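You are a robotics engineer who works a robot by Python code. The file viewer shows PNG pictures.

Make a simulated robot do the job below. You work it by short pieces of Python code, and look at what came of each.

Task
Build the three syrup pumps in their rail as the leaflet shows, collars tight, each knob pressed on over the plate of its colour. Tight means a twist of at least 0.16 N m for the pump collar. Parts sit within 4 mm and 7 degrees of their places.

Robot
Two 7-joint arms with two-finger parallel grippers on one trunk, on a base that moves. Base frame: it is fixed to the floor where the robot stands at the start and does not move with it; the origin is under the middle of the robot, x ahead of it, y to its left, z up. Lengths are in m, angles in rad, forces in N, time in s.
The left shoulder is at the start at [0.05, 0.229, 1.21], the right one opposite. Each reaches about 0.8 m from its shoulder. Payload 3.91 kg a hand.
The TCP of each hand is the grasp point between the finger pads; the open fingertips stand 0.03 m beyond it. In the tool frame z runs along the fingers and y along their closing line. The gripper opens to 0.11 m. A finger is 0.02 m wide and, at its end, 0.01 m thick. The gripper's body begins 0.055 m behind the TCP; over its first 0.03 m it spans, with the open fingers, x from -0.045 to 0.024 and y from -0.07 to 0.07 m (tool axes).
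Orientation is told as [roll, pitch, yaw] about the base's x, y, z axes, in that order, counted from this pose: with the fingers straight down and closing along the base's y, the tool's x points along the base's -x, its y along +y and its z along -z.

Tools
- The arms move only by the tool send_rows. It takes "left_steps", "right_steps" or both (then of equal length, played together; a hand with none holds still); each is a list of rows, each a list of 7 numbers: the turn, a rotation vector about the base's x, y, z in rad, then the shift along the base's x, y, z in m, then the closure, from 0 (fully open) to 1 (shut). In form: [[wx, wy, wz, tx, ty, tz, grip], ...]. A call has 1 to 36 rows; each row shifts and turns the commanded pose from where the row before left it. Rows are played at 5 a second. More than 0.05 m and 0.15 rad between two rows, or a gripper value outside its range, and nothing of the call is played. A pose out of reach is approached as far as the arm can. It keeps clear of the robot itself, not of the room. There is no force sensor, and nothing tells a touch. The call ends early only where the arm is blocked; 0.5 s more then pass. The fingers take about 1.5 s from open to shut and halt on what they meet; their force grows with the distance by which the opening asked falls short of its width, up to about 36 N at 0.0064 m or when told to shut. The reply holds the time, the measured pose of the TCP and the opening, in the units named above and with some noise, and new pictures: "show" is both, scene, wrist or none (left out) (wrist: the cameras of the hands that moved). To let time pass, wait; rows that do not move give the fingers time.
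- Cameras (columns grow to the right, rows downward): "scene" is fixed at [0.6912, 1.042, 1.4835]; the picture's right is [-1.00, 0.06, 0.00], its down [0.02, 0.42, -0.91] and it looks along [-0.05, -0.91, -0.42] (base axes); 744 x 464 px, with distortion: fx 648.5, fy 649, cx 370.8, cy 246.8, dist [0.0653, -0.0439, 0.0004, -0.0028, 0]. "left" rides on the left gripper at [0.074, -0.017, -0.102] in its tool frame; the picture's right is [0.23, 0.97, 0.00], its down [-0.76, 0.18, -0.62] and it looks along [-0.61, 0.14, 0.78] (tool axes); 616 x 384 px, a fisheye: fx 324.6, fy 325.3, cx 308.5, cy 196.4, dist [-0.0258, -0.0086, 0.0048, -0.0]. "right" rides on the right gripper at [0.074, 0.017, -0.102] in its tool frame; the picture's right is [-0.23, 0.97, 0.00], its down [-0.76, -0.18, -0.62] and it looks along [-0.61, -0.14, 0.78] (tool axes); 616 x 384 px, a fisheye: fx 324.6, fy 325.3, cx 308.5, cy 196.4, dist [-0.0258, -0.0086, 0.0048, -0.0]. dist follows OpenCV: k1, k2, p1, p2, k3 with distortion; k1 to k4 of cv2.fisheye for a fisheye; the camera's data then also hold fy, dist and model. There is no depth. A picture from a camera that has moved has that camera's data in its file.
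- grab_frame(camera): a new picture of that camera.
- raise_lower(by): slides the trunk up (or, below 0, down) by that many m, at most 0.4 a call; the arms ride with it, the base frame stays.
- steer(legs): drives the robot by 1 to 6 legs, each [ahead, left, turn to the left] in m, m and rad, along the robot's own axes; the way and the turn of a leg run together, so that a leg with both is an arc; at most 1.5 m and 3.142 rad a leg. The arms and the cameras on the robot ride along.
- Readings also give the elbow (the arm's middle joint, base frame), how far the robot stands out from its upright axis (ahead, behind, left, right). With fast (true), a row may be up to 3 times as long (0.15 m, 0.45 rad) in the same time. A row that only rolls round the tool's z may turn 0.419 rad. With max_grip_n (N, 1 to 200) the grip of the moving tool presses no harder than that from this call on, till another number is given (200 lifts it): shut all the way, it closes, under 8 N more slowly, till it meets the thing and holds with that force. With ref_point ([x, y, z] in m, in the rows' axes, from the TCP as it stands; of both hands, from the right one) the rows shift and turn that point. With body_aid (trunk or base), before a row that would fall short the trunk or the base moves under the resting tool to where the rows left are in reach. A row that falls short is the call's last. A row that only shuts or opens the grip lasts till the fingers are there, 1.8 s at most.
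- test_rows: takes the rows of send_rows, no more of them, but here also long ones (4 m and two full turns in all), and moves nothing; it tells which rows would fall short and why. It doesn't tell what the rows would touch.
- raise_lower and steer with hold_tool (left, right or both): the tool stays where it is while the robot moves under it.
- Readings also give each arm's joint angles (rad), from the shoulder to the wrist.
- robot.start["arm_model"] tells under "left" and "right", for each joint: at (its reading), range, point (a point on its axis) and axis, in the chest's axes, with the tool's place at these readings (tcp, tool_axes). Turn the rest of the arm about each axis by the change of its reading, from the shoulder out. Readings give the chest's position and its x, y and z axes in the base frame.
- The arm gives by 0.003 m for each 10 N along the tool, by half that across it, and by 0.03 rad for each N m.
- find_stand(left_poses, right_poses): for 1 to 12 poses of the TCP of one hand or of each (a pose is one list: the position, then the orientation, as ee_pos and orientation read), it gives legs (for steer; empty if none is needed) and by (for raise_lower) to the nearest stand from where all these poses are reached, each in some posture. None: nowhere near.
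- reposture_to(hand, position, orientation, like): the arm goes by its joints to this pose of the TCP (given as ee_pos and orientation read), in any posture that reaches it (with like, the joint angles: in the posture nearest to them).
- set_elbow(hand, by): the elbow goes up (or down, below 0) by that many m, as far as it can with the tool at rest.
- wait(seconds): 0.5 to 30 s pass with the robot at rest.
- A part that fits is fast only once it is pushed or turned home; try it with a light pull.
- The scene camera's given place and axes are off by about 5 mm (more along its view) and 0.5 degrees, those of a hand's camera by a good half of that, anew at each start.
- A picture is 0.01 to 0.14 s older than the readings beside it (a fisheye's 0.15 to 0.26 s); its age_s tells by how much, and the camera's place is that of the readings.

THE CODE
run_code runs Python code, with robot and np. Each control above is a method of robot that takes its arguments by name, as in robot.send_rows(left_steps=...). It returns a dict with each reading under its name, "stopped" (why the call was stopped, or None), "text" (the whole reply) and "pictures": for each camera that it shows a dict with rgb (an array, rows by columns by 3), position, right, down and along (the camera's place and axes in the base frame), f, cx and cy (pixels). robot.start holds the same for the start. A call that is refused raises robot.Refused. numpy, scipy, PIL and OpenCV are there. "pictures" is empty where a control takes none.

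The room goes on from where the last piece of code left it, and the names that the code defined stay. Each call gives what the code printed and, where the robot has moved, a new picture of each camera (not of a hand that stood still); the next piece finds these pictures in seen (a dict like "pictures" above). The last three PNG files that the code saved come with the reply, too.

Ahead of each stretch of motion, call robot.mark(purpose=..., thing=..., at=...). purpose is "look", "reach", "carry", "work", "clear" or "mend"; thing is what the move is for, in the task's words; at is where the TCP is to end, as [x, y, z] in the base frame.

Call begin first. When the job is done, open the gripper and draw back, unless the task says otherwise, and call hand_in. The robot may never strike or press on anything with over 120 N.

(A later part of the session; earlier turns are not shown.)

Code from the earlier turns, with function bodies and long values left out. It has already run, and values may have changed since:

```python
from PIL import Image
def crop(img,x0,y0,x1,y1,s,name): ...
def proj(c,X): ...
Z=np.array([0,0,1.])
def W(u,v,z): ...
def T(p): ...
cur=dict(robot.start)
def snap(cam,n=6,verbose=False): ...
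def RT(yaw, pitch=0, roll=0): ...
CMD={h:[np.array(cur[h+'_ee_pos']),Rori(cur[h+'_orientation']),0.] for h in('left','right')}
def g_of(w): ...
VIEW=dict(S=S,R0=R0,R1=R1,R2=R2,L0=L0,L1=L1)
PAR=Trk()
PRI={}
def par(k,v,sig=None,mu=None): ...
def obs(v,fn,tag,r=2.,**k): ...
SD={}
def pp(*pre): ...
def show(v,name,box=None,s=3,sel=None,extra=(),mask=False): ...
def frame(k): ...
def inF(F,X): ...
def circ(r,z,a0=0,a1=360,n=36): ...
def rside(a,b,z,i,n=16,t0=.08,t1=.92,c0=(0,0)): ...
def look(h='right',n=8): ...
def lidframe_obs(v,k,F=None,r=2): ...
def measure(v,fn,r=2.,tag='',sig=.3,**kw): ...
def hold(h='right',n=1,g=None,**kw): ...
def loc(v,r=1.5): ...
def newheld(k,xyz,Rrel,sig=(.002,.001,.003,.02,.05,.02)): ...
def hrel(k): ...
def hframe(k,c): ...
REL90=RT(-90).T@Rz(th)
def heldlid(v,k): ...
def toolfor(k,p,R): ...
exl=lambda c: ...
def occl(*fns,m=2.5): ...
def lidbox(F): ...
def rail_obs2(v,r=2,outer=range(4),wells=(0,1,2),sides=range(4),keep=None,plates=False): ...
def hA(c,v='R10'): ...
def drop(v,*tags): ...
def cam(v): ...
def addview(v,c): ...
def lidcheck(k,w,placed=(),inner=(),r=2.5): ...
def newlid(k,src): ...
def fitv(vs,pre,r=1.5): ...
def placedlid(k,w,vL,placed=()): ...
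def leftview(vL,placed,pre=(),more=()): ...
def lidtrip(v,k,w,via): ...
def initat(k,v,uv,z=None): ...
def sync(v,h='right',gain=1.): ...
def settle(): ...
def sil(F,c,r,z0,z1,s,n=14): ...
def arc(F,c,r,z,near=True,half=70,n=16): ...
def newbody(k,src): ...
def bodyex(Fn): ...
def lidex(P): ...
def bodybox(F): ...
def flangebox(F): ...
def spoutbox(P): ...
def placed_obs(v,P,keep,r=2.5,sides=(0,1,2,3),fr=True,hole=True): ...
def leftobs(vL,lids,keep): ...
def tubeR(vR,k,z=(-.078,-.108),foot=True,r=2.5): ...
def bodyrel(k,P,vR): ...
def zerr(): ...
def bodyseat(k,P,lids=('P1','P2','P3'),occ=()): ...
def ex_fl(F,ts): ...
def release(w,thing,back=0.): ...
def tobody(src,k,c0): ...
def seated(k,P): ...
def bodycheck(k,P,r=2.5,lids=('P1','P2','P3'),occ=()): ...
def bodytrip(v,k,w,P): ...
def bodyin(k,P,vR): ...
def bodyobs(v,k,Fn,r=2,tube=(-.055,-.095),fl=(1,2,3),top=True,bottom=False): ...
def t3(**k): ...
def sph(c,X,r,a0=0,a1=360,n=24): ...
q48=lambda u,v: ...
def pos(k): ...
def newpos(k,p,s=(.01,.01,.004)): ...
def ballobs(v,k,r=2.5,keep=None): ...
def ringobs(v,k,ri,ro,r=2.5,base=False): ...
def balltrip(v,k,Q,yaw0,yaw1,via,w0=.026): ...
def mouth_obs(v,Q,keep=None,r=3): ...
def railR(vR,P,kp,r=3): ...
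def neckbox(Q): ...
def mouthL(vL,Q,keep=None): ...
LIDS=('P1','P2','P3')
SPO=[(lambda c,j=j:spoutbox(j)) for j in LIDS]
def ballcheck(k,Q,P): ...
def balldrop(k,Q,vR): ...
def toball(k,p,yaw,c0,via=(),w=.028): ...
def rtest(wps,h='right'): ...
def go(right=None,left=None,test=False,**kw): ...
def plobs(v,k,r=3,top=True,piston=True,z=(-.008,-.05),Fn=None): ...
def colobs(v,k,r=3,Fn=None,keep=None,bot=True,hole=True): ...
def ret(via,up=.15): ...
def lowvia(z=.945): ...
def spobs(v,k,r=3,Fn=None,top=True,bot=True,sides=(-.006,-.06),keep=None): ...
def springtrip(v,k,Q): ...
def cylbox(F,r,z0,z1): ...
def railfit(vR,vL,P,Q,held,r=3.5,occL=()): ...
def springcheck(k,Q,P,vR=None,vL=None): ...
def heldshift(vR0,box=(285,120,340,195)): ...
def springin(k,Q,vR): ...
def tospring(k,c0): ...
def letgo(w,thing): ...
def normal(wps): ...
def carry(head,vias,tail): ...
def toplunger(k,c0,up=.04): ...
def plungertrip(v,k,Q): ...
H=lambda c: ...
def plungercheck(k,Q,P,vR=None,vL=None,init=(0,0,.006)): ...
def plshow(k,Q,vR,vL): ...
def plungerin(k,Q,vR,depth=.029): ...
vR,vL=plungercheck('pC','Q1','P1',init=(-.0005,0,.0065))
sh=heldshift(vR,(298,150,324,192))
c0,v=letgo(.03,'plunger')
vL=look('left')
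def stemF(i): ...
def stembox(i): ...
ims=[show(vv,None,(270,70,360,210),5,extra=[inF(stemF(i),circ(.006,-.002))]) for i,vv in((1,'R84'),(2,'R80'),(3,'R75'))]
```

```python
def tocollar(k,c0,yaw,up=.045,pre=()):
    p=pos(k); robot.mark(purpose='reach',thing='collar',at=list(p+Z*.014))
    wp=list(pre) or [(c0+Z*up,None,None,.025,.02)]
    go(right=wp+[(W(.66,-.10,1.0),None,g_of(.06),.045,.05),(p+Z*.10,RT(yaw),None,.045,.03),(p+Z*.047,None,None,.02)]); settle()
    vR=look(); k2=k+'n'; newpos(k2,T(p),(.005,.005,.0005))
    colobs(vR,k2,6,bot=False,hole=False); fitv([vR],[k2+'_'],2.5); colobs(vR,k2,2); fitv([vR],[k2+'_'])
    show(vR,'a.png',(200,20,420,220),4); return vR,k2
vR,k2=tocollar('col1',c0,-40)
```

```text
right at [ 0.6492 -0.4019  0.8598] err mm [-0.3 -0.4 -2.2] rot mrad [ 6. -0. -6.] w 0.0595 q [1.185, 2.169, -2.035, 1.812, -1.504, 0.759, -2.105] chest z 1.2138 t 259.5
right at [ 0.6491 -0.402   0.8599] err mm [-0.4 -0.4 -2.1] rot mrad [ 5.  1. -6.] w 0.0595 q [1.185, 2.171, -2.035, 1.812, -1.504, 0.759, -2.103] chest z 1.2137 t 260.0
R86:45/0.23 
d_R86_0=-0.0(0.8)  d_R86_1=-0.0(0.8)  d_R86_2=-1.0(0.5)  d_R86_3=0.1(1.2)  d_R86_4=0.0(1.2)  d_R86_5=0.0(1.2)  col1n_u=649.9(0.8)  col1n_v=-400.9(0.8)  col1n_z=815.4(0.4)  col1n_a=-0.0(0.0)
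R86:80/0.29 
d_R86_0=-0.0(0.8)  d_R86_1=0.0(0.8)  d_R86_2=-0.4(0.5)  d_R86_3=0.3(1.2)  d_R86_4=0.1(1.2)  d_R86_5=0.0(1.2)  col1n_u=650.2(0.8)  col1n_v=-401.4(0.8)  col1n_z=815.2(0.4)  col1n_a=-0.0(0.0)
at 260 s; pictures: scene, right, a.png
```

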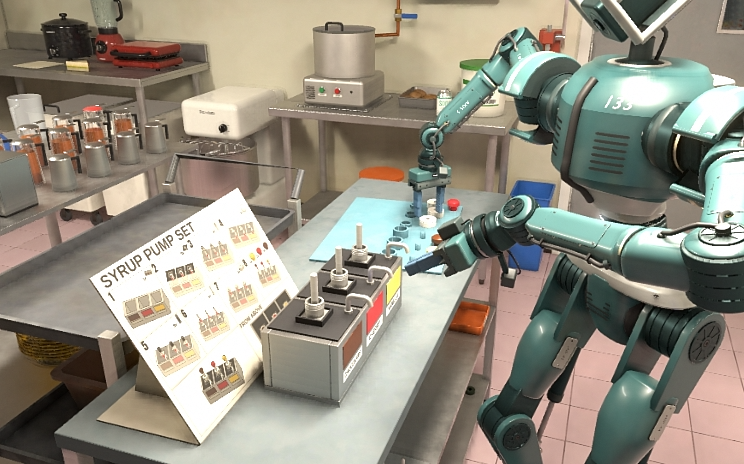

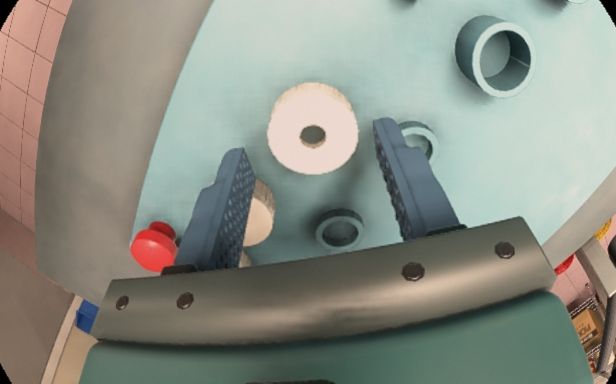

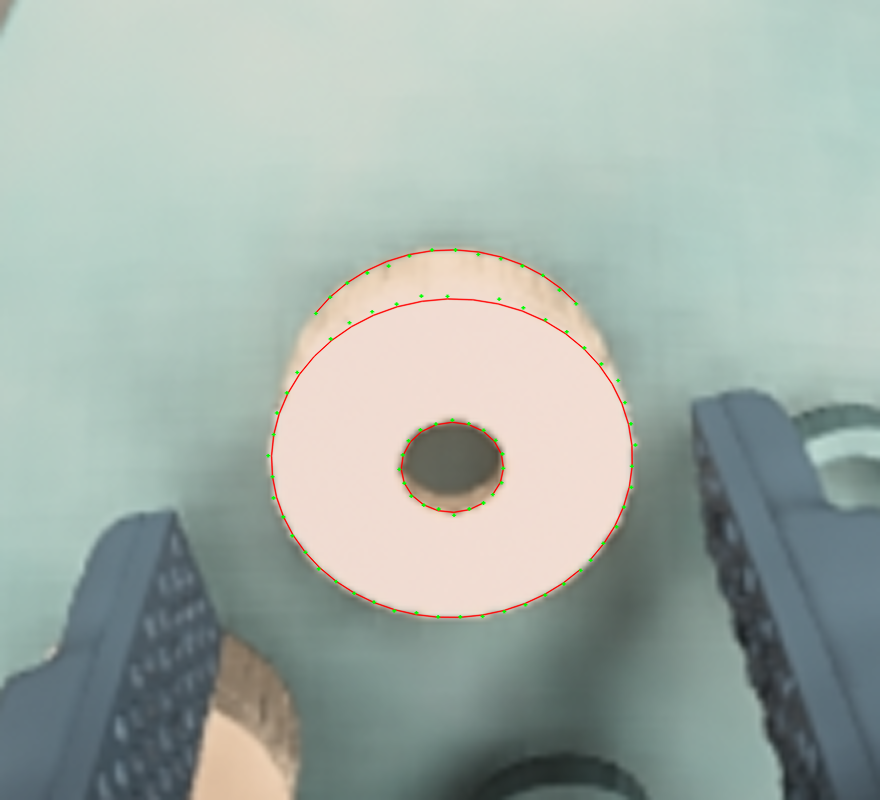

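```python
YW={1:76,2:75,3:62}
def collartrip(v,k,i,yaw):
    sync(v,gain=.8); p=pos(k)
    go(right=[(p+Z*.036,RT(yaw),None,.01,.003),(p+Z*.0158,None,g_of(.056),.007)])
    hold(g=1.,max_grip_n=15); assert .042<cur['right_width']<.049
    top=stemF(i)[0]; tgt=top+Z*(.0155+.019+.010); c0=CMD['right'][0].copy(); yw=YW[i]
    robot.mark(purpose='carry',thing='collar',at=list(frame(f'Q{i}')[0]+Z*.03))
    carry([(c0+Z*.02,None,None,.01)],[[(c0+W(0,.02,h),None,None,.035,.03),(W(u,-.12,z),RT(yaw+.6*(yw-yaw)),None,.045,.05),(W(.657,.02,1.065),RT(yw-(0,5,20,28)[i]),None,.045,.04)] for h,u,z in((.08,.67,1.0),(.08,.70,.97),(.08,.76,.97),(.08,.62,.96))],[(tgt+Z*.018,RT(yw),None,.045,.012),(tgt+Z*.006,None,None,.012),(tgt,None,None,.005)])
collartrip(vR,k2,2,-40)
vR=look(); vL=look('left'); crop(VIEW[vL]['rgb'],190,40,350,200,6,'b.png')
```

```text
right at [ 0.6499 -0.4012  0.8329] err mm [-0.2  0.2  1.9] rot mrad [ 0. -4. -0.] w 0.0564 q [1.203, 2.093, -2.131, 1.758, -1.515, 0.674, -2.082] chest z 1.2137 t 261.5
right at [ 0.6499 -0.4011  0.8328] err mm [-0.3  0.3  1.8] rot mrad [ 0. -4. -0.] w 0.0432 q [1.201, 2.091, -2.131, 1.758, -1.515, 0.672, -2.082] chest z 1.2137 t 262.8
path 0
right at [0.6551 0.2302 1.0454] err mm [-1.   0.4  2.2] rot mrad [ 3.  0. -1.] w 0.0432 q [1.452, 0.545, -1.325, 1.452, -1.695, 1.737, -2.787] chest z 1.2135 t 267.9
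right at [0.6551 0.23   1.0453] err mm [-1.   0.2  2.1] rot mrad [ 3.  0. -1.] w 0.0432 q [1.452, 0.545, -1.325, 1.452, -1.695, 1.737, -2.787] chest z 1.2135 t 268.4
at 268 s; pictures: scene, right, b.png
```

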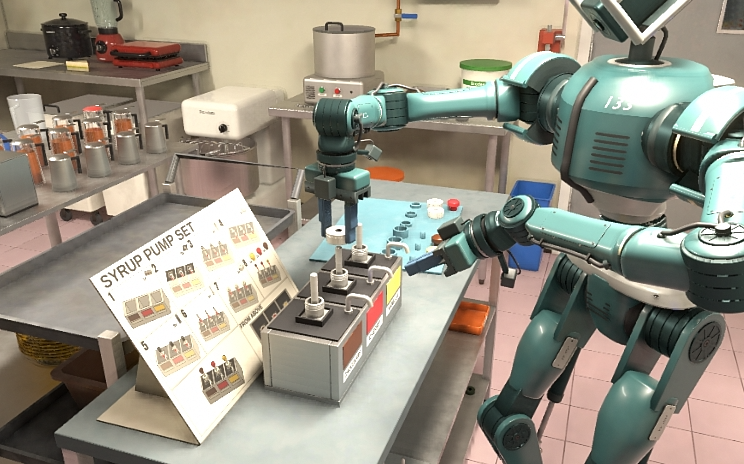

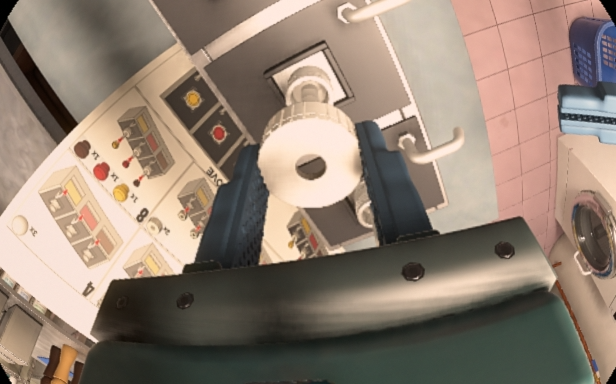

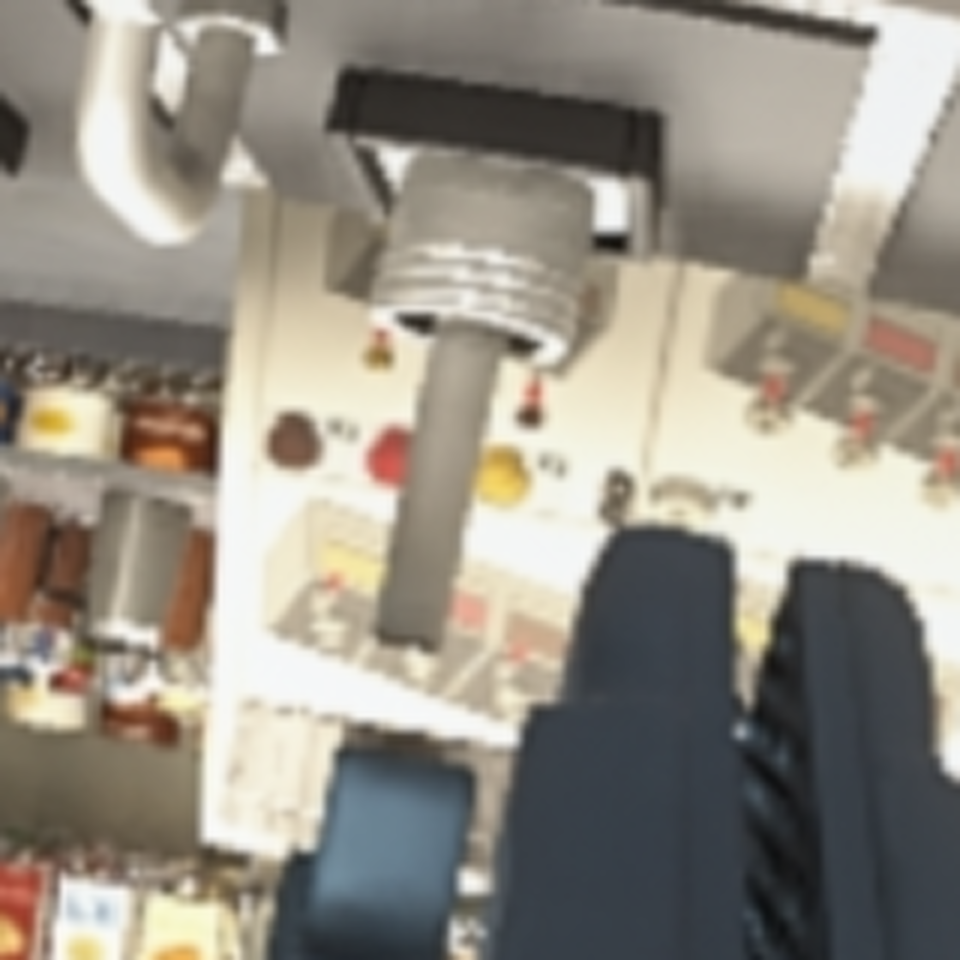

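```python
def collarcheck(k,i,vR,vL,init=(0,0,.0175)):
    Q=f'Q{i}';P=f'P{i}'
    newheld(k,init,REL90,(.002,.0007,.002,.008,.02,1e-6))
    H=lambda c:hframe(k,cam(vR)); held=lambda c:cylbox(H(c),.0235,0,-.02)
    kp=occl(lambda c:neckbox(Q),lambda c:spoutbox(P),held,lambda c:stembox(1),lambda c:stembox(2),lambda c:stembox(3),*SPO)
    placed_obs(vR,P,kp,3,sides=(0,1,3),hole=False,fr=False); rail_obs2(vR,3,outer={3:(1,3),2:(1,3),1:(1,3,0)}[i],wells=(),keep=kp)
    leftobs(vL,LIDS,occl(*SPO))
    for n in 'uv': PRI[f'{P}_{n}']=(PAR[f'{P}_{n}'],.0005); PRI[f'{Q}_{n}']=(PAR[f'{Q}_{n}'],.0005); PRI[f'St{i}_{n}']=(PAR[f'St{i}_{n}'],.0007)
    colobs(vR,k,5,Fn=H,bot=False); fitv([vR,vL],[k+'_',P+'_u',P+'_v'],2)
    colobs(vR,k,2,Fn=H,bot=True); mouthL(vL,Q)
    obs(vR,lambda c:inF(frame(P),rside(PAR['L_f'],PAR['L_f'],PAR['L_h'],0,12)),P+'_ft0',1.5,minc=4,keep=kp)
    for sg in(1,-1):
        obs(vL,lambda c,sg=sg:sil(stemF(i),c,PAR['PL_rs'],-.004,-.044,sg,14),f'St{i}_s{sg}',2,minc=4,usemask=False)
    fitv([vR,vL],[k+'_',P+'_u',P+'_v',Q+'_u',Q+'_v',f'St{i}_u',f'St{i}_v'])
    F=H(None); print('collar top rel stem top',T(F[0]-stemF(i)[0])*1e3,'rel mouth',T(F[0]-frame(Q)[0])*1e3,'axis',T(F[1][:,2]))
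    ex=[lambda c:inF(H(c),circ(.023,0)),lambda c:inF(H(c),circ(.023,-.019)),lambda c:inF(frame(Q),circ(.0125,0))]+[lambda c,sg=sg:sil(H(c),c,.023,0,-.019,sg) for sg in(1,-1)]+[lambda c,sg=sg:sil(stemF(i),c,.006,0,-.05,sg) for sg in(1,-1)]
    x=int(proj(cam(vL),frame(Q)[0])[0]); show(vR,'a.png',(160,0,480,240),4,extra=ex); show(vL,'b.png',(x-70,50,x+60,220),6,extra=ex)
collarcheck('cA',2,vR,vL)
```

```text
L88:235/0.23 R87:158/0.16 
P2_u=655.2(0.1)  P2_v=228.8(0.1)  d_R87_0=-1.5(0.2)  d_R87_1=-1.9(0.2)  d_R87_2=1.8(0.2)  d_R87_3=-0.3(1.1)  d_R87_4=0.2(1.2)  d_R87_5=-0.5(0.9)  d_L88_0=-0.3(0.2)  d_L88_1=0.5(0.2)  d_L88_2=0.3(0.2)  d_L88_3=-0.7(0.7)  d_L88_4=0.5(1.0)  d_L88_5=0.3(0.9)  cA_x=0.7(0.4)  cA_y=0.0(0.1)  cA_z=15.5(0.7)  cA_a=-0.7(6.8)  cA_b=-3.0(12.4)  cA_c=0.0(0.0)
L88:275/0.22 R87:183/0.16 
P2_u=655.2(0.1)  P2_v=228.8(0.1)  Q2_u=655.7(0.5)  Q2_v=229.7(0.1)  St2_u=656.1(0.7)  St2_v=229.6(0.2)  d_R87_0=-1.6(0.2)  d_R87_1=-2.0(0.2)  d_R87_2=1.7(0.2)  d_R87_3=-0.3(1.1)  d_R87_4=0.2(1.2)  d_R87_5=-0.3(0.9)  d_L88_0=-0.3(0.2)  d_L88_1=0.5(0.2)  d_L88_2=0.3(0.2)  d_L88_3=-0.7(0.7)  d_L88_4=0.5(1.0)  d_L88_5=0.3(0.9)  cA_x=0.3(0.2)  cA_y=-0.0(0.1)  cA_z=16.1(0.3)  cA_a=-1.0(6.2)  cA_b=-12.0(5.4)  cA_c=0.0(0.0)
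collar top rel stem top [-1.0432 -2.4058 31.7459] rel mouth [-0.6373 -2.4435 84.0894] axis [-0.0015 -0.0151  0.9999]
at 268 s; pictures: a.png, b.png
```

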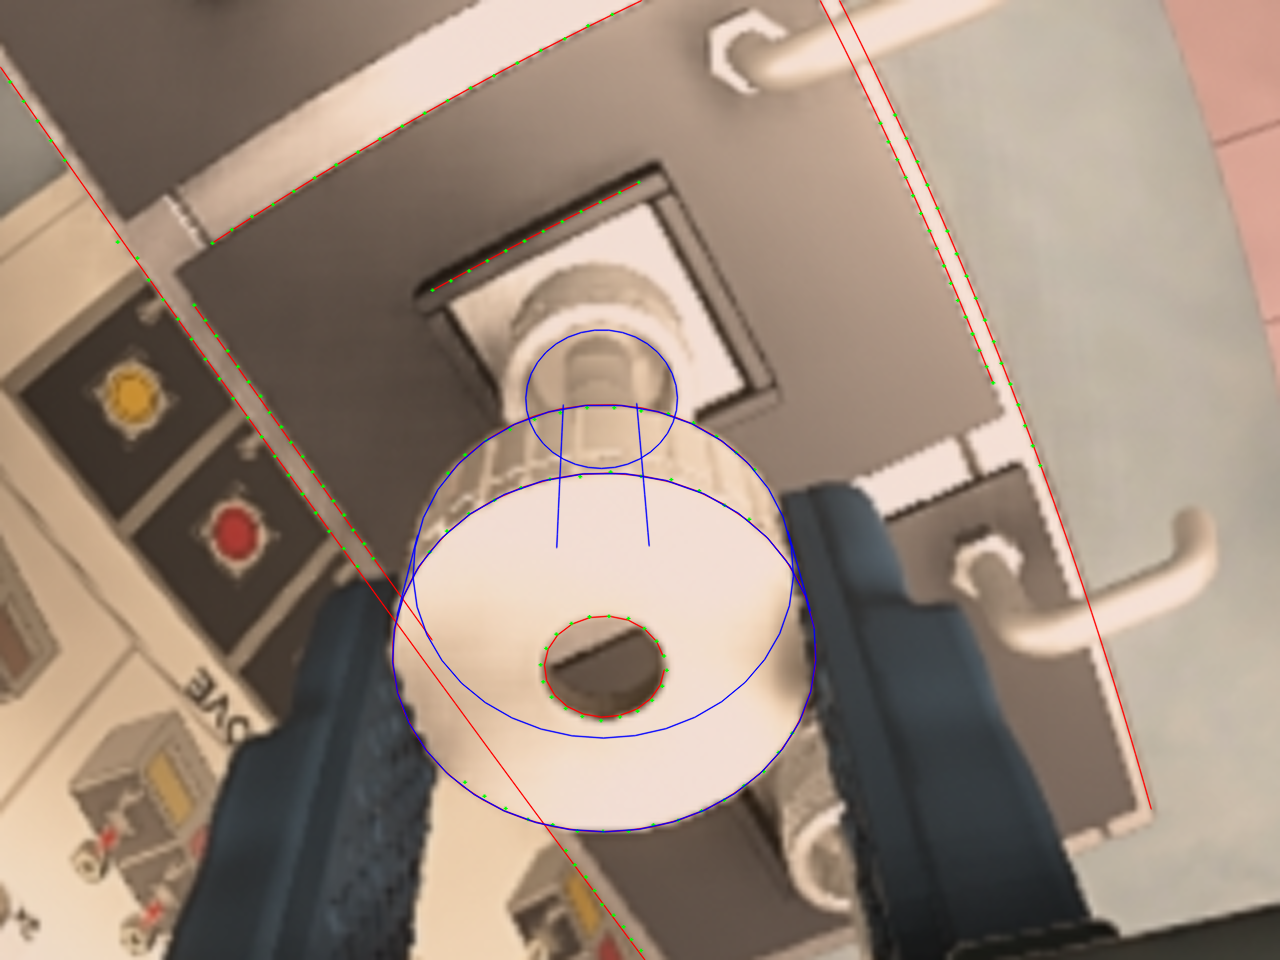

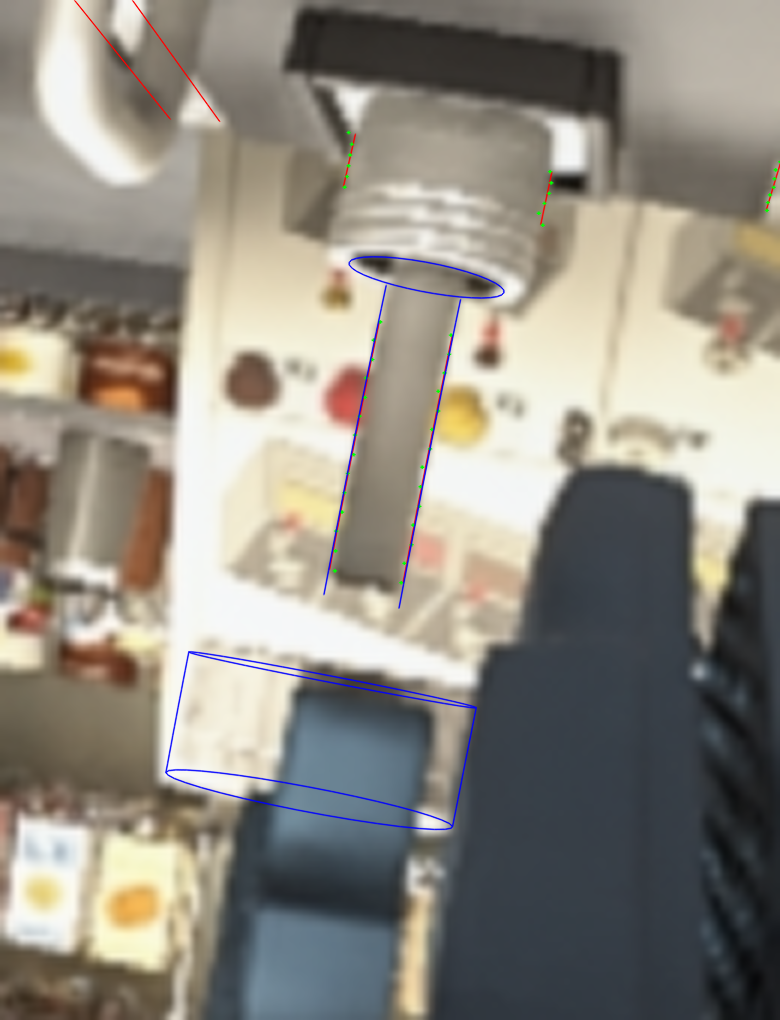

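```python
def fing(c0,w,sg,z0=.0304,z1=.012,th_=.01):
    p,R=c0['tool']; y0,y1=sg*w/2,sg*(w/2+th_)
    return [p+np.array([[x,y,z0],[x,y,z1]])@R.T for x in(-.01,.01) for y in(y0,y1)]+[p+np.array([[-.01,y1,z0],[.01,y1,z0]])@R.T]
cR=cam(vR); ex=fing(cR,.0445,1)+fing(cR,.0445,-1)
a=show(vL,None,(215,140,285,220),9,extra=ex,sel=lambda o:False)
c78=cam('R78'); b=show('L79',None,(215,140,285,220),9,extra=fing(c78,.0115,1)+fing(c78,.0115,-1),sel=lambda o:False)
Image.fromarray(np.hstack([a,b])).save('a.png')
pp('m_right'); print({k:SD.get(k) for k in PAR if k.startswith('m_right')})
print(robot.start['arm_model']['right'])
```

```text
m_right0=1.7(0.2)  m_right1=-1.0(0.2)  m_right2=0.8(0.5)  m_right3=-3.3(0.7)  m_right4=-0.8(0.9)  m_right5=-1.2(0.9)  m_rightf=0.0(1.9)  m_rightg=0.0(1.0)  m_rightx=0.0(1.0)  m_righty=0.0(1.0)  m_rightk=0.0(1.1)
{'m_right0': np.float64(0.00018931819118767166), 'm_right1': np.float64(0.00015501348694269812), 'm_right2': np.float64(0.00045230205146820797), 'm_right3': np.float64(0.0007422482819891865), 'm_right4': np.float64(0.0009452018666028004), 'm_right5': np.float64(0.0008722952973592795), 'm_rightf': np.float64(0.0019151949806347202), 'm_rightg': np.float64(0.0009581543807867994), 'm_rightx': np.float64(0.001044872856490069), 'm_righty': np.float64(0.0009604024532297569), 'm_rightk': np.float64(0.0010712195520769302)}
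{'at': [0.97634, 1.4748, -0.47892, 2.17276, -1.31807, 2.00922, -2.41693], 'range': [[-1.15192, 2.96706], [-0.40143, 2.56563], [-2.56563, 2.56563], [0.03491, 2.51327], [-2.86234, 2.86234], [-2.00713, 2.00713], [-3.00197, 3.00197]], 'point': [[0.05, -0.1646, 0.0], [0.05, -0.229, 0.0], [0.0574, -0.3216, -0.005], [0.0922, -0.5367, -0.0071], [0.1685, -0.495, 0.0382], [0.3068, -0.3726, 0.1248], [0.3068, -0.3726, 0.0698]], 'axis': [[0.0, -1.0, 0.0], [-0.5601, 0.0, -0.8284], [0.0795, -0.9954, -0.0537], [-0.4737, -0.0851, 0.8765], [0.6779, 0.6001, 0.4247], [-0.6627, 0.7488, -0.0002], [0.0002, 0.0, -1.0]], 'slides': [False, False, False, False, False, False, False], 'tcp': [0.3068, -0.3726, -0.0652], 'tool_axes': [[-1.0, 0.0002, -0.0002], [0.0002, 1.0, 0.0], [0.0002, 0.0, -1.0]]}
at 268 s; pictures: a.png
```

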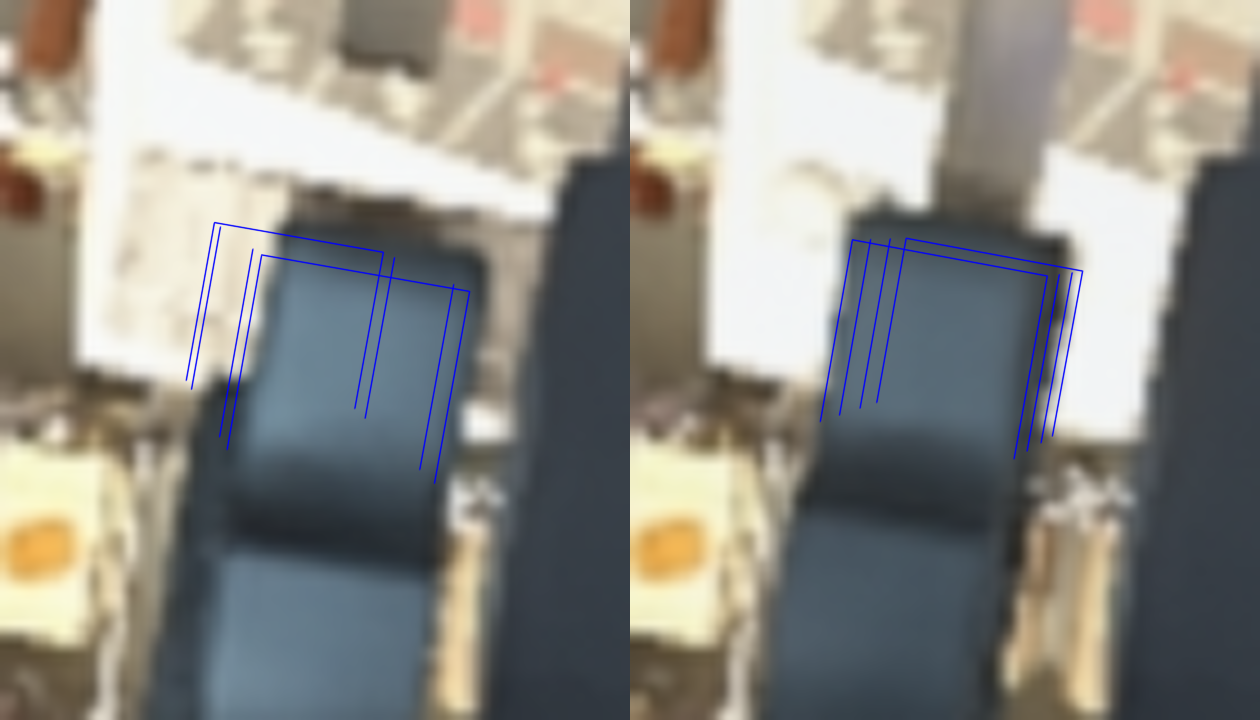

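```python
par('m_right0',PAR['m_right0']+.0014,.0002); par('m_right1',PAR['m_right1']+.0001,.0002)
collarcheck('cA',2,vR,vL,init=(.0017,0,.016))
```

```text
L88:275/0.22 R87:186/0.15 
P2_u=655.2(0.1)  P2_v=228.8(0.1)  d_R87_0=-0.7(0.2)  d_R87_1=-1.0(0.2)  d_R87_2=1.8(0.2)  d_R87_3=0.0(1.1)  d_R87_4=-0.1(1.2)  d_R87_5=-0.4(0.9)  d_L88_0=-0.3(0.2)  d_L88_1=0.5(0.2)  d_L88_2=0.3(0.2)  d_L88_3=-0.7(0.7)  d_L88_4=0.5(1.0)  d_L88_5=0.3(0.9)  cA_x=1.7(0.2)  cA_y=0.1(0.1)  cA_z=16.0(0.3)  cA_a=-0.8(6.2)  cA_b=-11.7(5.5)  cA_c=0.0(0.0)
L88:275/0.23 R87:186/0.15 
P2_u=655.2(0.1)  P2_v=228.8(0.1)  Q2_u=655.6(0.5)  Q2_v=229.7(0.1)  St2_u=656.1(0.7)  St2_v=229.6(0.2)  d_R87_0=-0.7(0.2)  d_R87_1=-1.0(0.2)  d_R87_2=1.8(0.2)  d_R87_3=-0.0(1.1)  d_R87_4=-0.1(1.2)  d_R87_5=-0.4(0.9)  d_L88_0=-0.4(0.2)  d_L88_1=0.5(0.2)  d_L88_2=0.3(0.2)  d_L88_3=-0.7(0.7)  d_L88_4=0.5(1.0)  d_L88_5=0.3(0.9)  cA_x=1.7(0.2)  cA_y=0.1(0.1)  cA_z=16.0(0.3)  cA_a=-0.8(6.2)  cA_b=-11.7(5.5)  cA_c=0.0(0.0)
collar top rel stem top [-1.1098 -2.4936 31.8245] rel mouth [-0.654  -2.5756 84.168 ] axis [-0.0018 -0.0152  0.9999]
at 268 s; pictures: a.png, b.png
```

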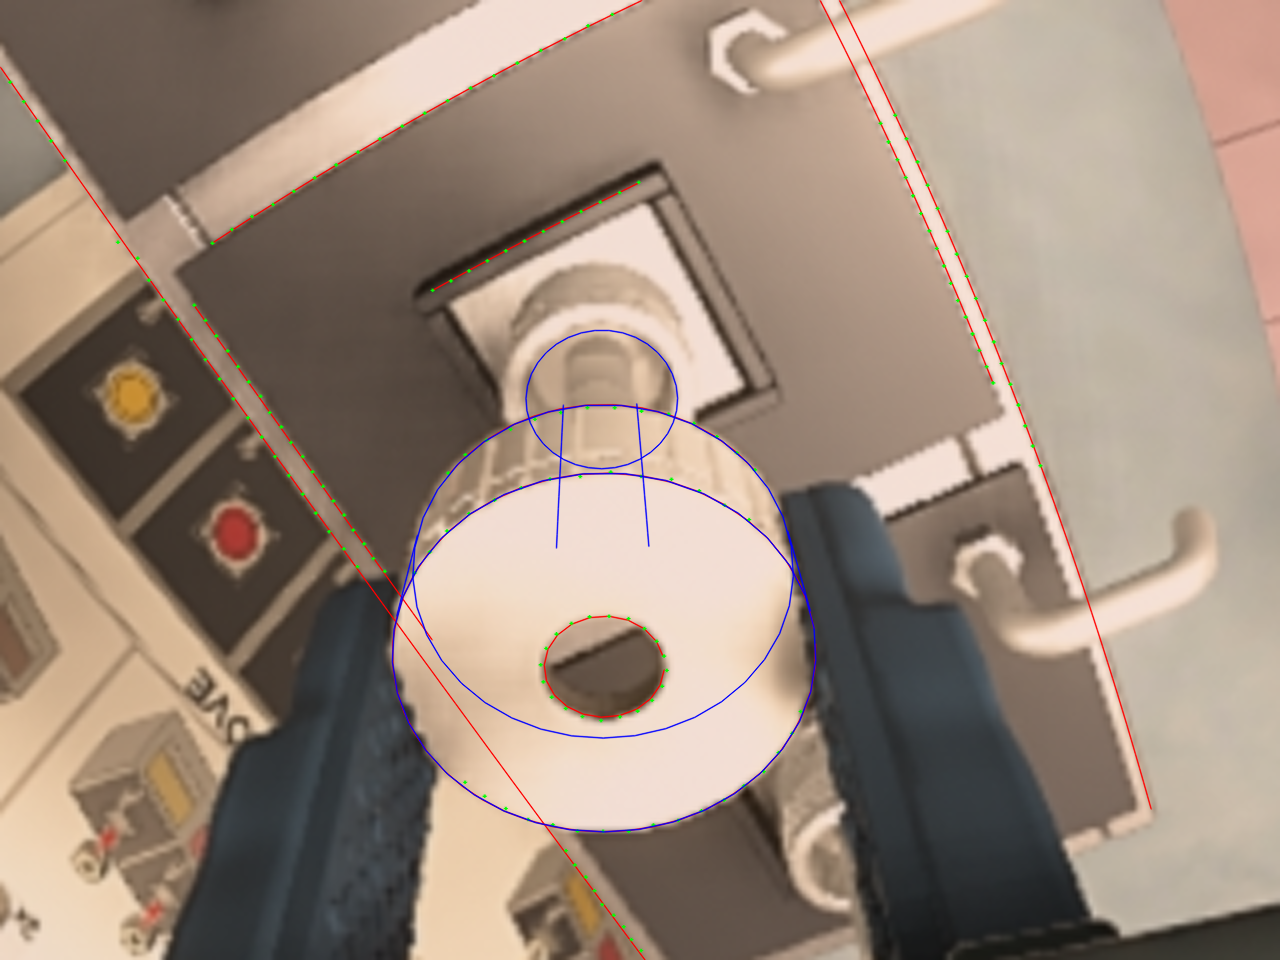

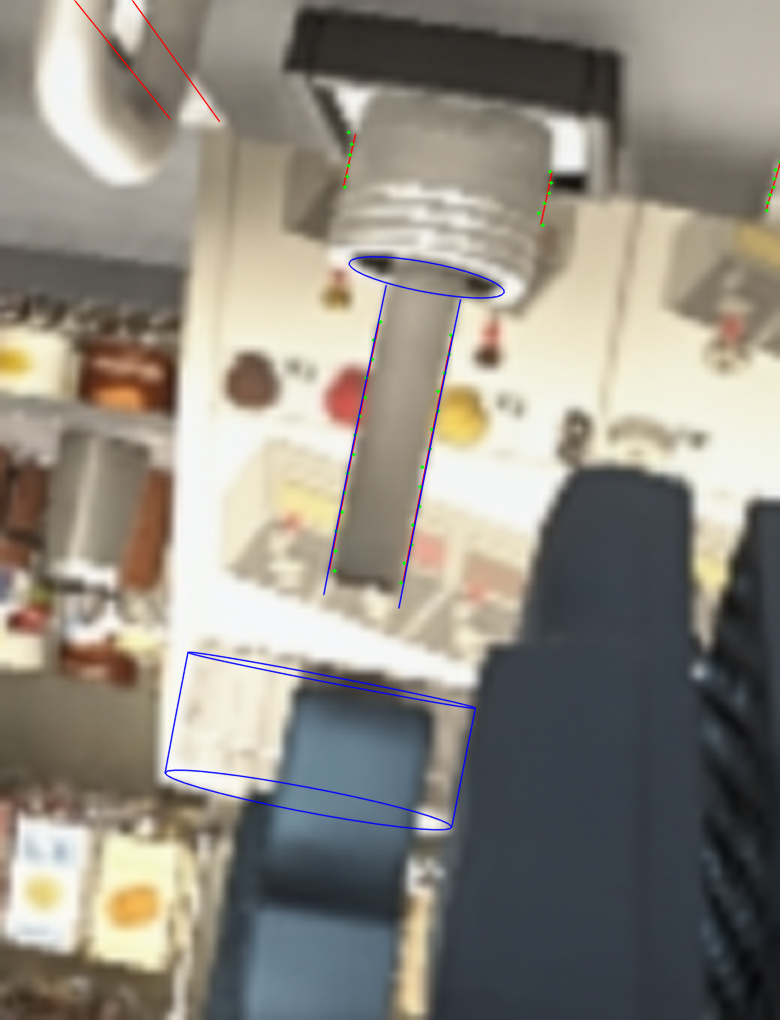

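```python
def cat(k,p,R): return p-R@hrel(k)[0]
i=2;k='cA'
sync(vR,gain=.9); R=RT(YW[i]); top=stemF(i)[0]
robot.mark(purpose='carry',thing='collar',at=list(frame('Q2')[0]+Z*.03))
go(right=[(cat(k,top+Z*.018,R),R,None,.007),(cat(k,top+Z*.006,R),None,None,.007),(cat(k,top-Z*.010,R),None,None,.004)])
c=snap('right',4); crop(c['rgb'],220,50,400,230,4,'a.png'); c=snap('left',4); crop(c['rgb'],190,40,350,200,5,'b.png')
```

```text
right at [0.6571 0.2324 1.0014] err mm [ 0.5  1.2 -3.3] rot mrad [-3. -1. -2.] w 0.0432 q [1.391, 0.534, -1.363, 1.429, -1.744, 1.665, -2.801] chest z 1.2135 t 270.7
at 271 s; pictures: scene, right, a.png, b.png
```

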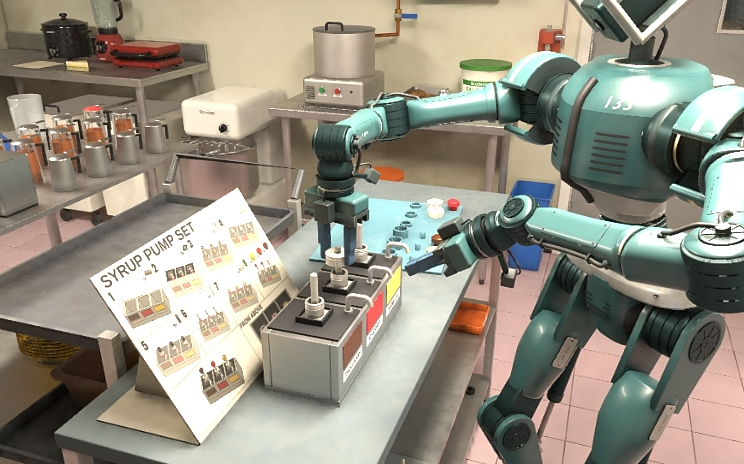

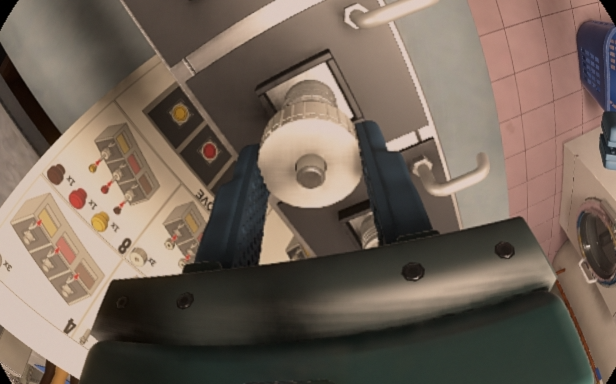

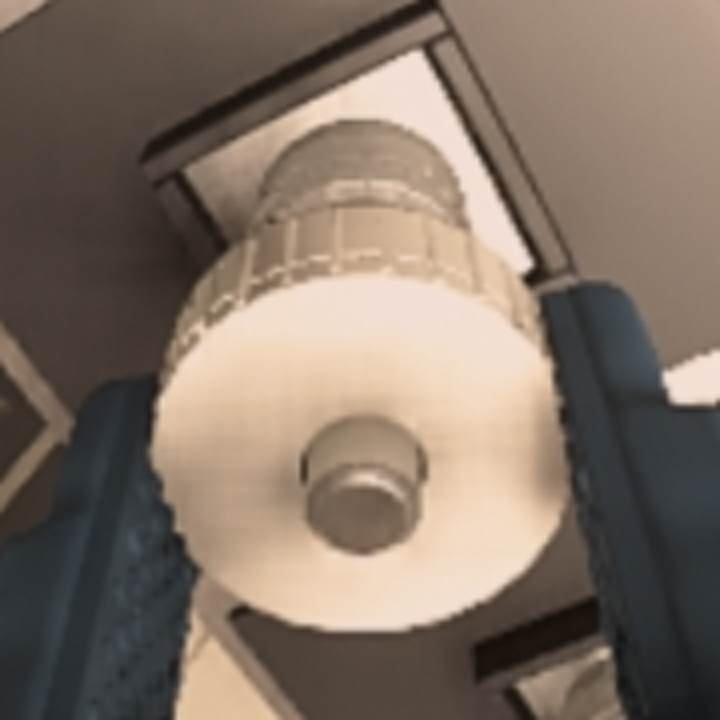

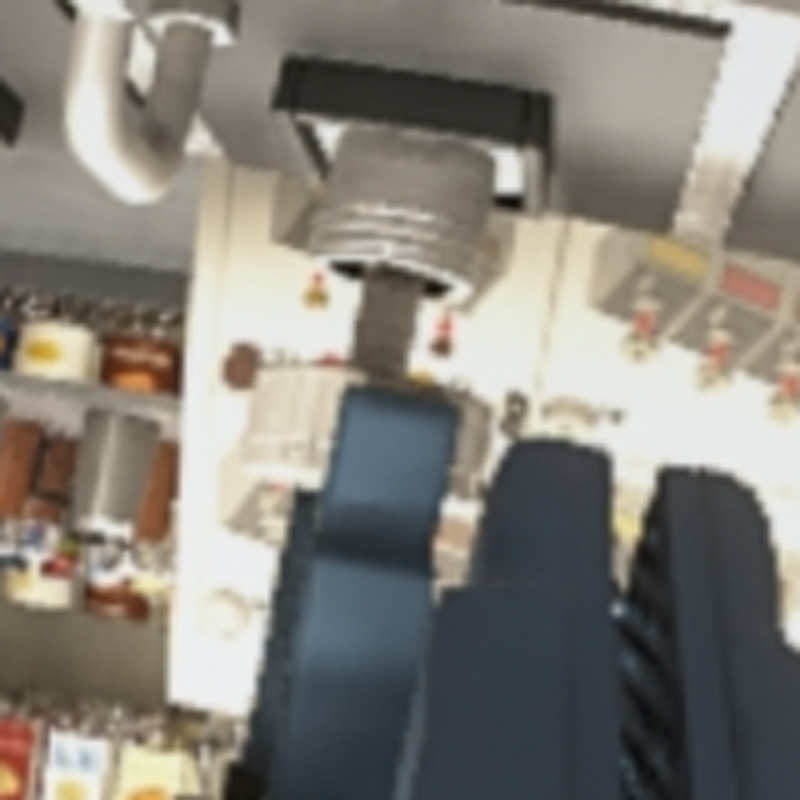

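```python
q=frame('Q2')[0]
go(right=[(cat(k,q+Z*.025,R),None,None,.007),(cat(k,q+Z*.014,R),None,None,.003)]); settle()
print(heldshift(vR,(270,100,350,150)))
c=snap('right',4); crop(c['rgb'],220,50,400,230,4,'a.png'); c=snap('left',4); crop(c['rgb'],190,40,350,200,5,'b.png')
```

```text
right at [0.6555 0.2323 0.9769] err mm [-0.7  1.   0.5] rot mrad [-0. -1. -0.] w 0.0426 q [1.347, 0.534, -1.382, 1.424, -1.772, 1.616, -2.805] chest z 1.2136 t 272.5
right at [0.6554 0.2323 0.9769] err mm [-0.8  1.   0.5] rot mrad [-0. -1. -0.] w 0.0425 q [1.347, 0.534, -1.382, 1.424, -1.772, 1.616, -2.805] chest z 1.2136 t 273.0
((0, 0), 0.87)
at 273 s; pictures: scene, right, a.png, b.png
```

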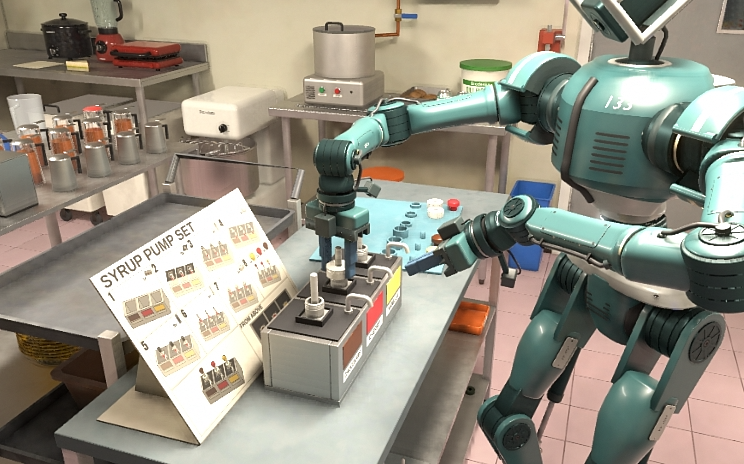

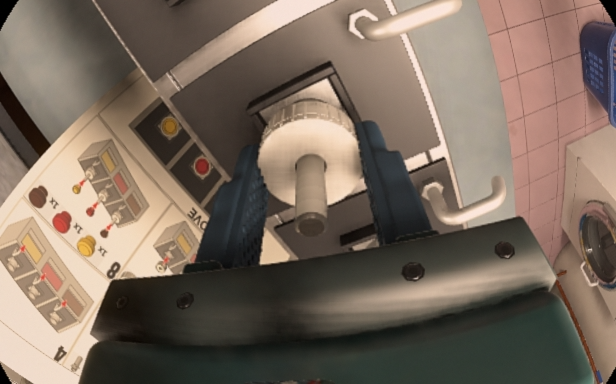

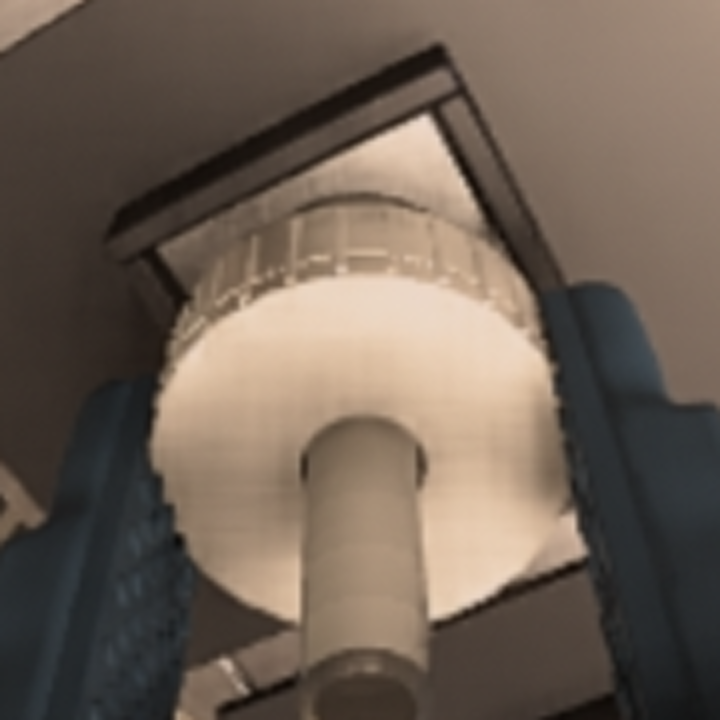

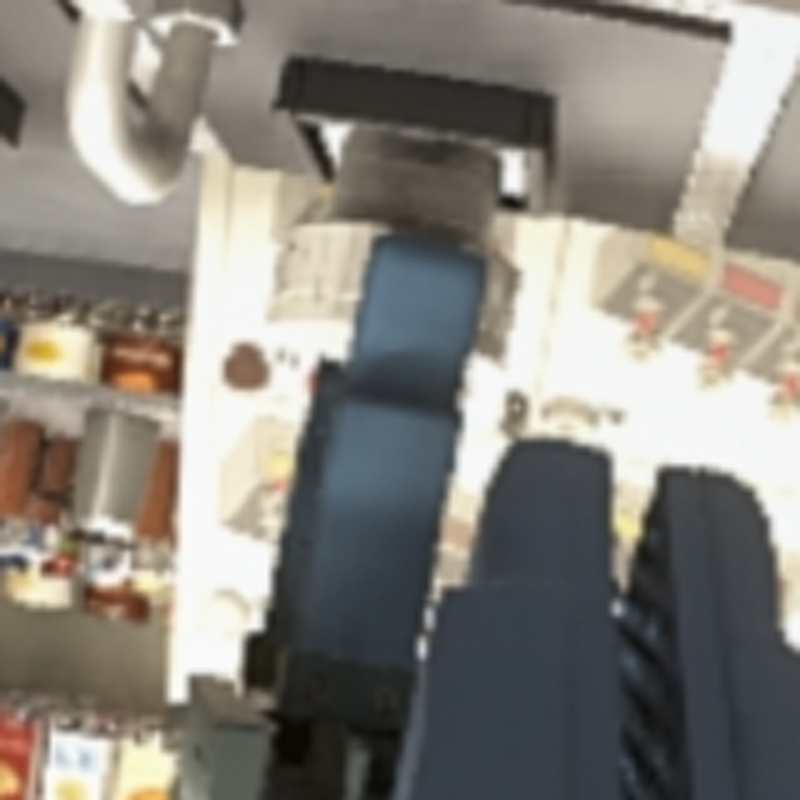

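```python
def collarpose(k,i,vR=None,vL=None,s=4,sides=(0,1,2,3)):
    Q=f'Q{i}';P=f'P{i}'; vR=vR or look(); vL=vL or look('left')
    for n,sg in zip('xyzab',(.001,.0005,.0015,.008,.02)): PRI[f'{k}_{n}']=(PAR[f'{k}_{n}'],sg)
    H=lambda c:hframe(k,cam(vR)); held=lambda c:cylbox(H(c),.0235,0,-.02)
    kp=occl(lambda c:neckbox(Q),held,lambda c:stembox(1),lambda c:stembox(2),lambda c:stembox(3),*SPO)
    placed_obs(vR,P,kp,3,sides=sides,hole=False,fr=False); rail_obs2(vR,3,outer={3:(1,3,2),2:(1,3),1:(1,3,0)}[i],wells=(),keep=kp)
    leftobs(vL,LIDS,occl(*SPO,held))
    for n in 'uv': PRI[f'{P}_{n}']=(PAR[f'{P}_{n}'],.001)
    PRI[P+'_a']=(PAR[P+'_a'],.01)
    colobs(vR,k,2.5,Fn=H,bot=True,hole=False,keep=occl(lambda c:stembox(i),m=3)); fitv([vR,vL],[k+'_',P+'_u',P+'_v',P+'_a'],1.5)
    F=H(None); print('collar top rel mouth',T(F[0]-frame(Q)[0])*1e3,'axis',T(F[1][:,2]))
    ex=[lambda c:inF(H(c),circ(.023,0)),lambda c:inF(H(c),circ(.023,-.019))]+[lambda c,sg=sg:sil(H(c),c,.023,0,-.019,sg) for sg in(1,-1)]+[lambda c,sg=sg:sil(frame(Q),c,.016,-.005,-.025,sg) for sg in(1,-1)]
    x=int(proj(cam(vL),frame(Q)[0])[0]); show(vR,'a.png',(160,0,480,240),3,extra=ex); show(vL,'b.png',(x-50,40,x+50,150),8,extra=ex)
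    return vR,vL
v1,vl1=collarpose('cA',2)
```

```text
L90:235/0.23 R89:136/0.10 
P2_u=655.3(0.1)  P2_v=228.8(0.1)  P2_a=0.5(1.7)  cA_x=1.6(0.2)  cA_y=-0.0(0.1)  cA_z=16.3(0.3)  cA_a=-0.7(6.2)  cA_b=-4.8(5.6)  cA_c=0.0(0.0)  d_R89_0=-0.8(0.1)  d_R89_1=-1.2(0.2)  d_R89_2=0.6(0.1)  d_R89_3=-0.3(1.1)  d_R89_4=0.2(1.2)  d_R89_5=-0.1(0.9)  d_L90_0=-0.3(0.2)  d_L90_1=0.6(0.2)  d_L90_2=0.3(0.2)  d_L90_3=-0.6(0.7)  d_L90_4=0.4(1.0)  d_L90_5=0.5(0.9)
collar top rel mouth [-0.0639 -0.1251 14.5039] axis [-0.0022 -0.004   1.    ]
at 273 s; pictures: a.png, b.png
```

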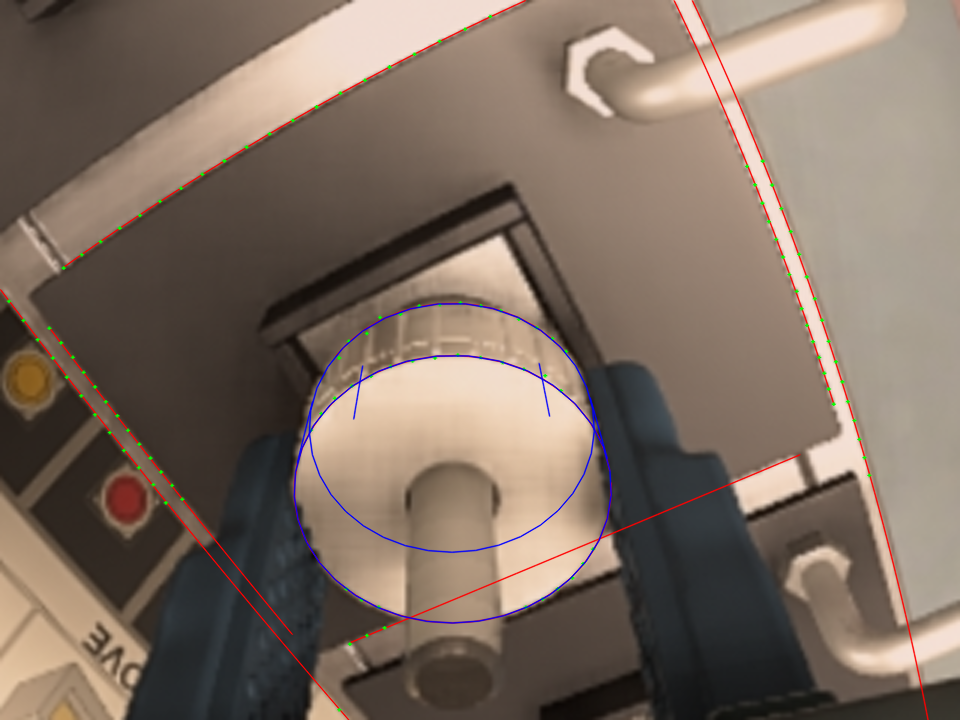

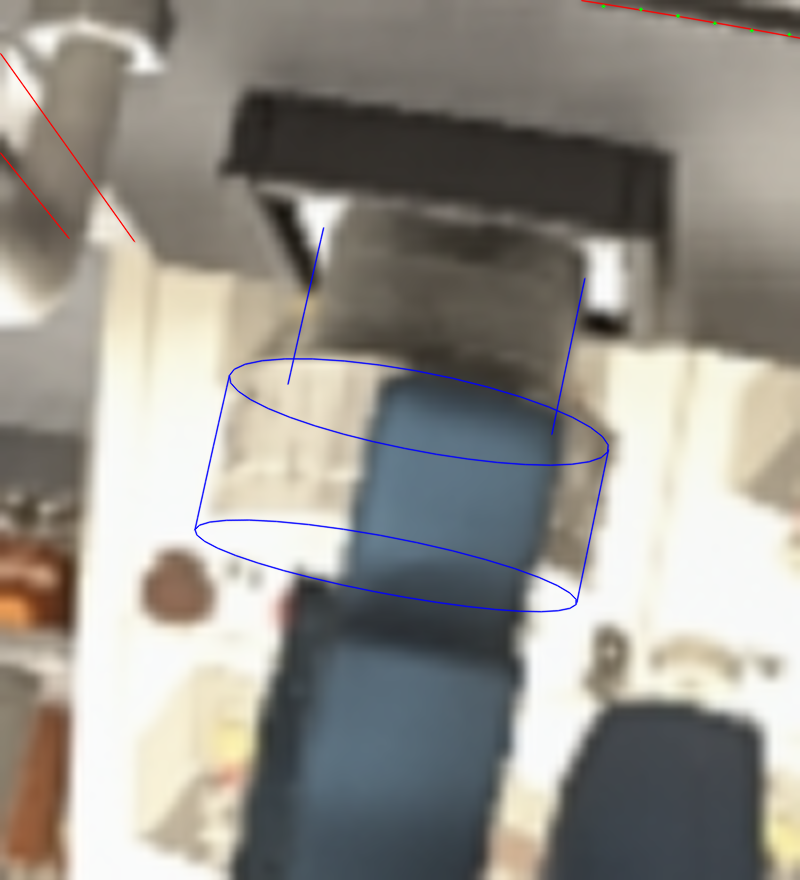

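```python
z0=cur['right_ee_pos'][2]
go(right=[(cat(k,q+Z*.0105,R),None,None,.002)]); settle(); print('sank',z0-cur['right_ee_pos'][2])
v2,vl2=collarpose('cA',2)
```

```text
right at [0.6555 0.2321 0.9767] err mm [-0.6  0.9  3.6] rot mrad [ 1.  1. -0.] w 0.0425 q [1.346, 0.534, -1.382, 1.421, -1.772, 1.613, -2.808] chest z 1.2141 t 273.7
right at [0.6555 0.2321 0.9767] err mm [-0.6  0.9  3.6] rot mrad [ 0.  1. -0.] w 0.0425 q [1.347, 0.534, -1.382, 1.419, -1.772, 1.614, -2.81] chest z 1.214 t 274.2
sank 0.00019999999999997797
L92:235/0.23 R91:135/0.10 
P2_u=655.3(0.1)  P2_v=228.9(0.1)  P2_a=0.4(1.7)  cA_x=1.7(0.2)  cA_y=-0.0(0.1)  cA_z=16.0(0.3)  cA_a=-0.3(6.2)  cA_b=-7.8(5.5)  cA_c=0.0(0.0)  d_R91_0=-0.8(0.1)  d_R91_1=-1.2(0.2)  d_R91_2=0.6(0.1)  d_R91_3=-0.2(1.1)  d_R91_4=0.0(1.2)  d_R91_5=0.3(0.9)  d_L92_0=-0.1(0.2)  d_L92_1=0.0(0.2)  d_L92_2=0.4(0.2)  d_L92_3=-0.8(0.7)  d_L92_4=0.3(1.0)  d_L92_5=0.4(0.9)
collar top rel mouth [ 0.0036 -0.3627 14.6022] axis [-0.0017 -0.0075  1.    ]
at 274 s; pictures: scene, a.png, b.png
```

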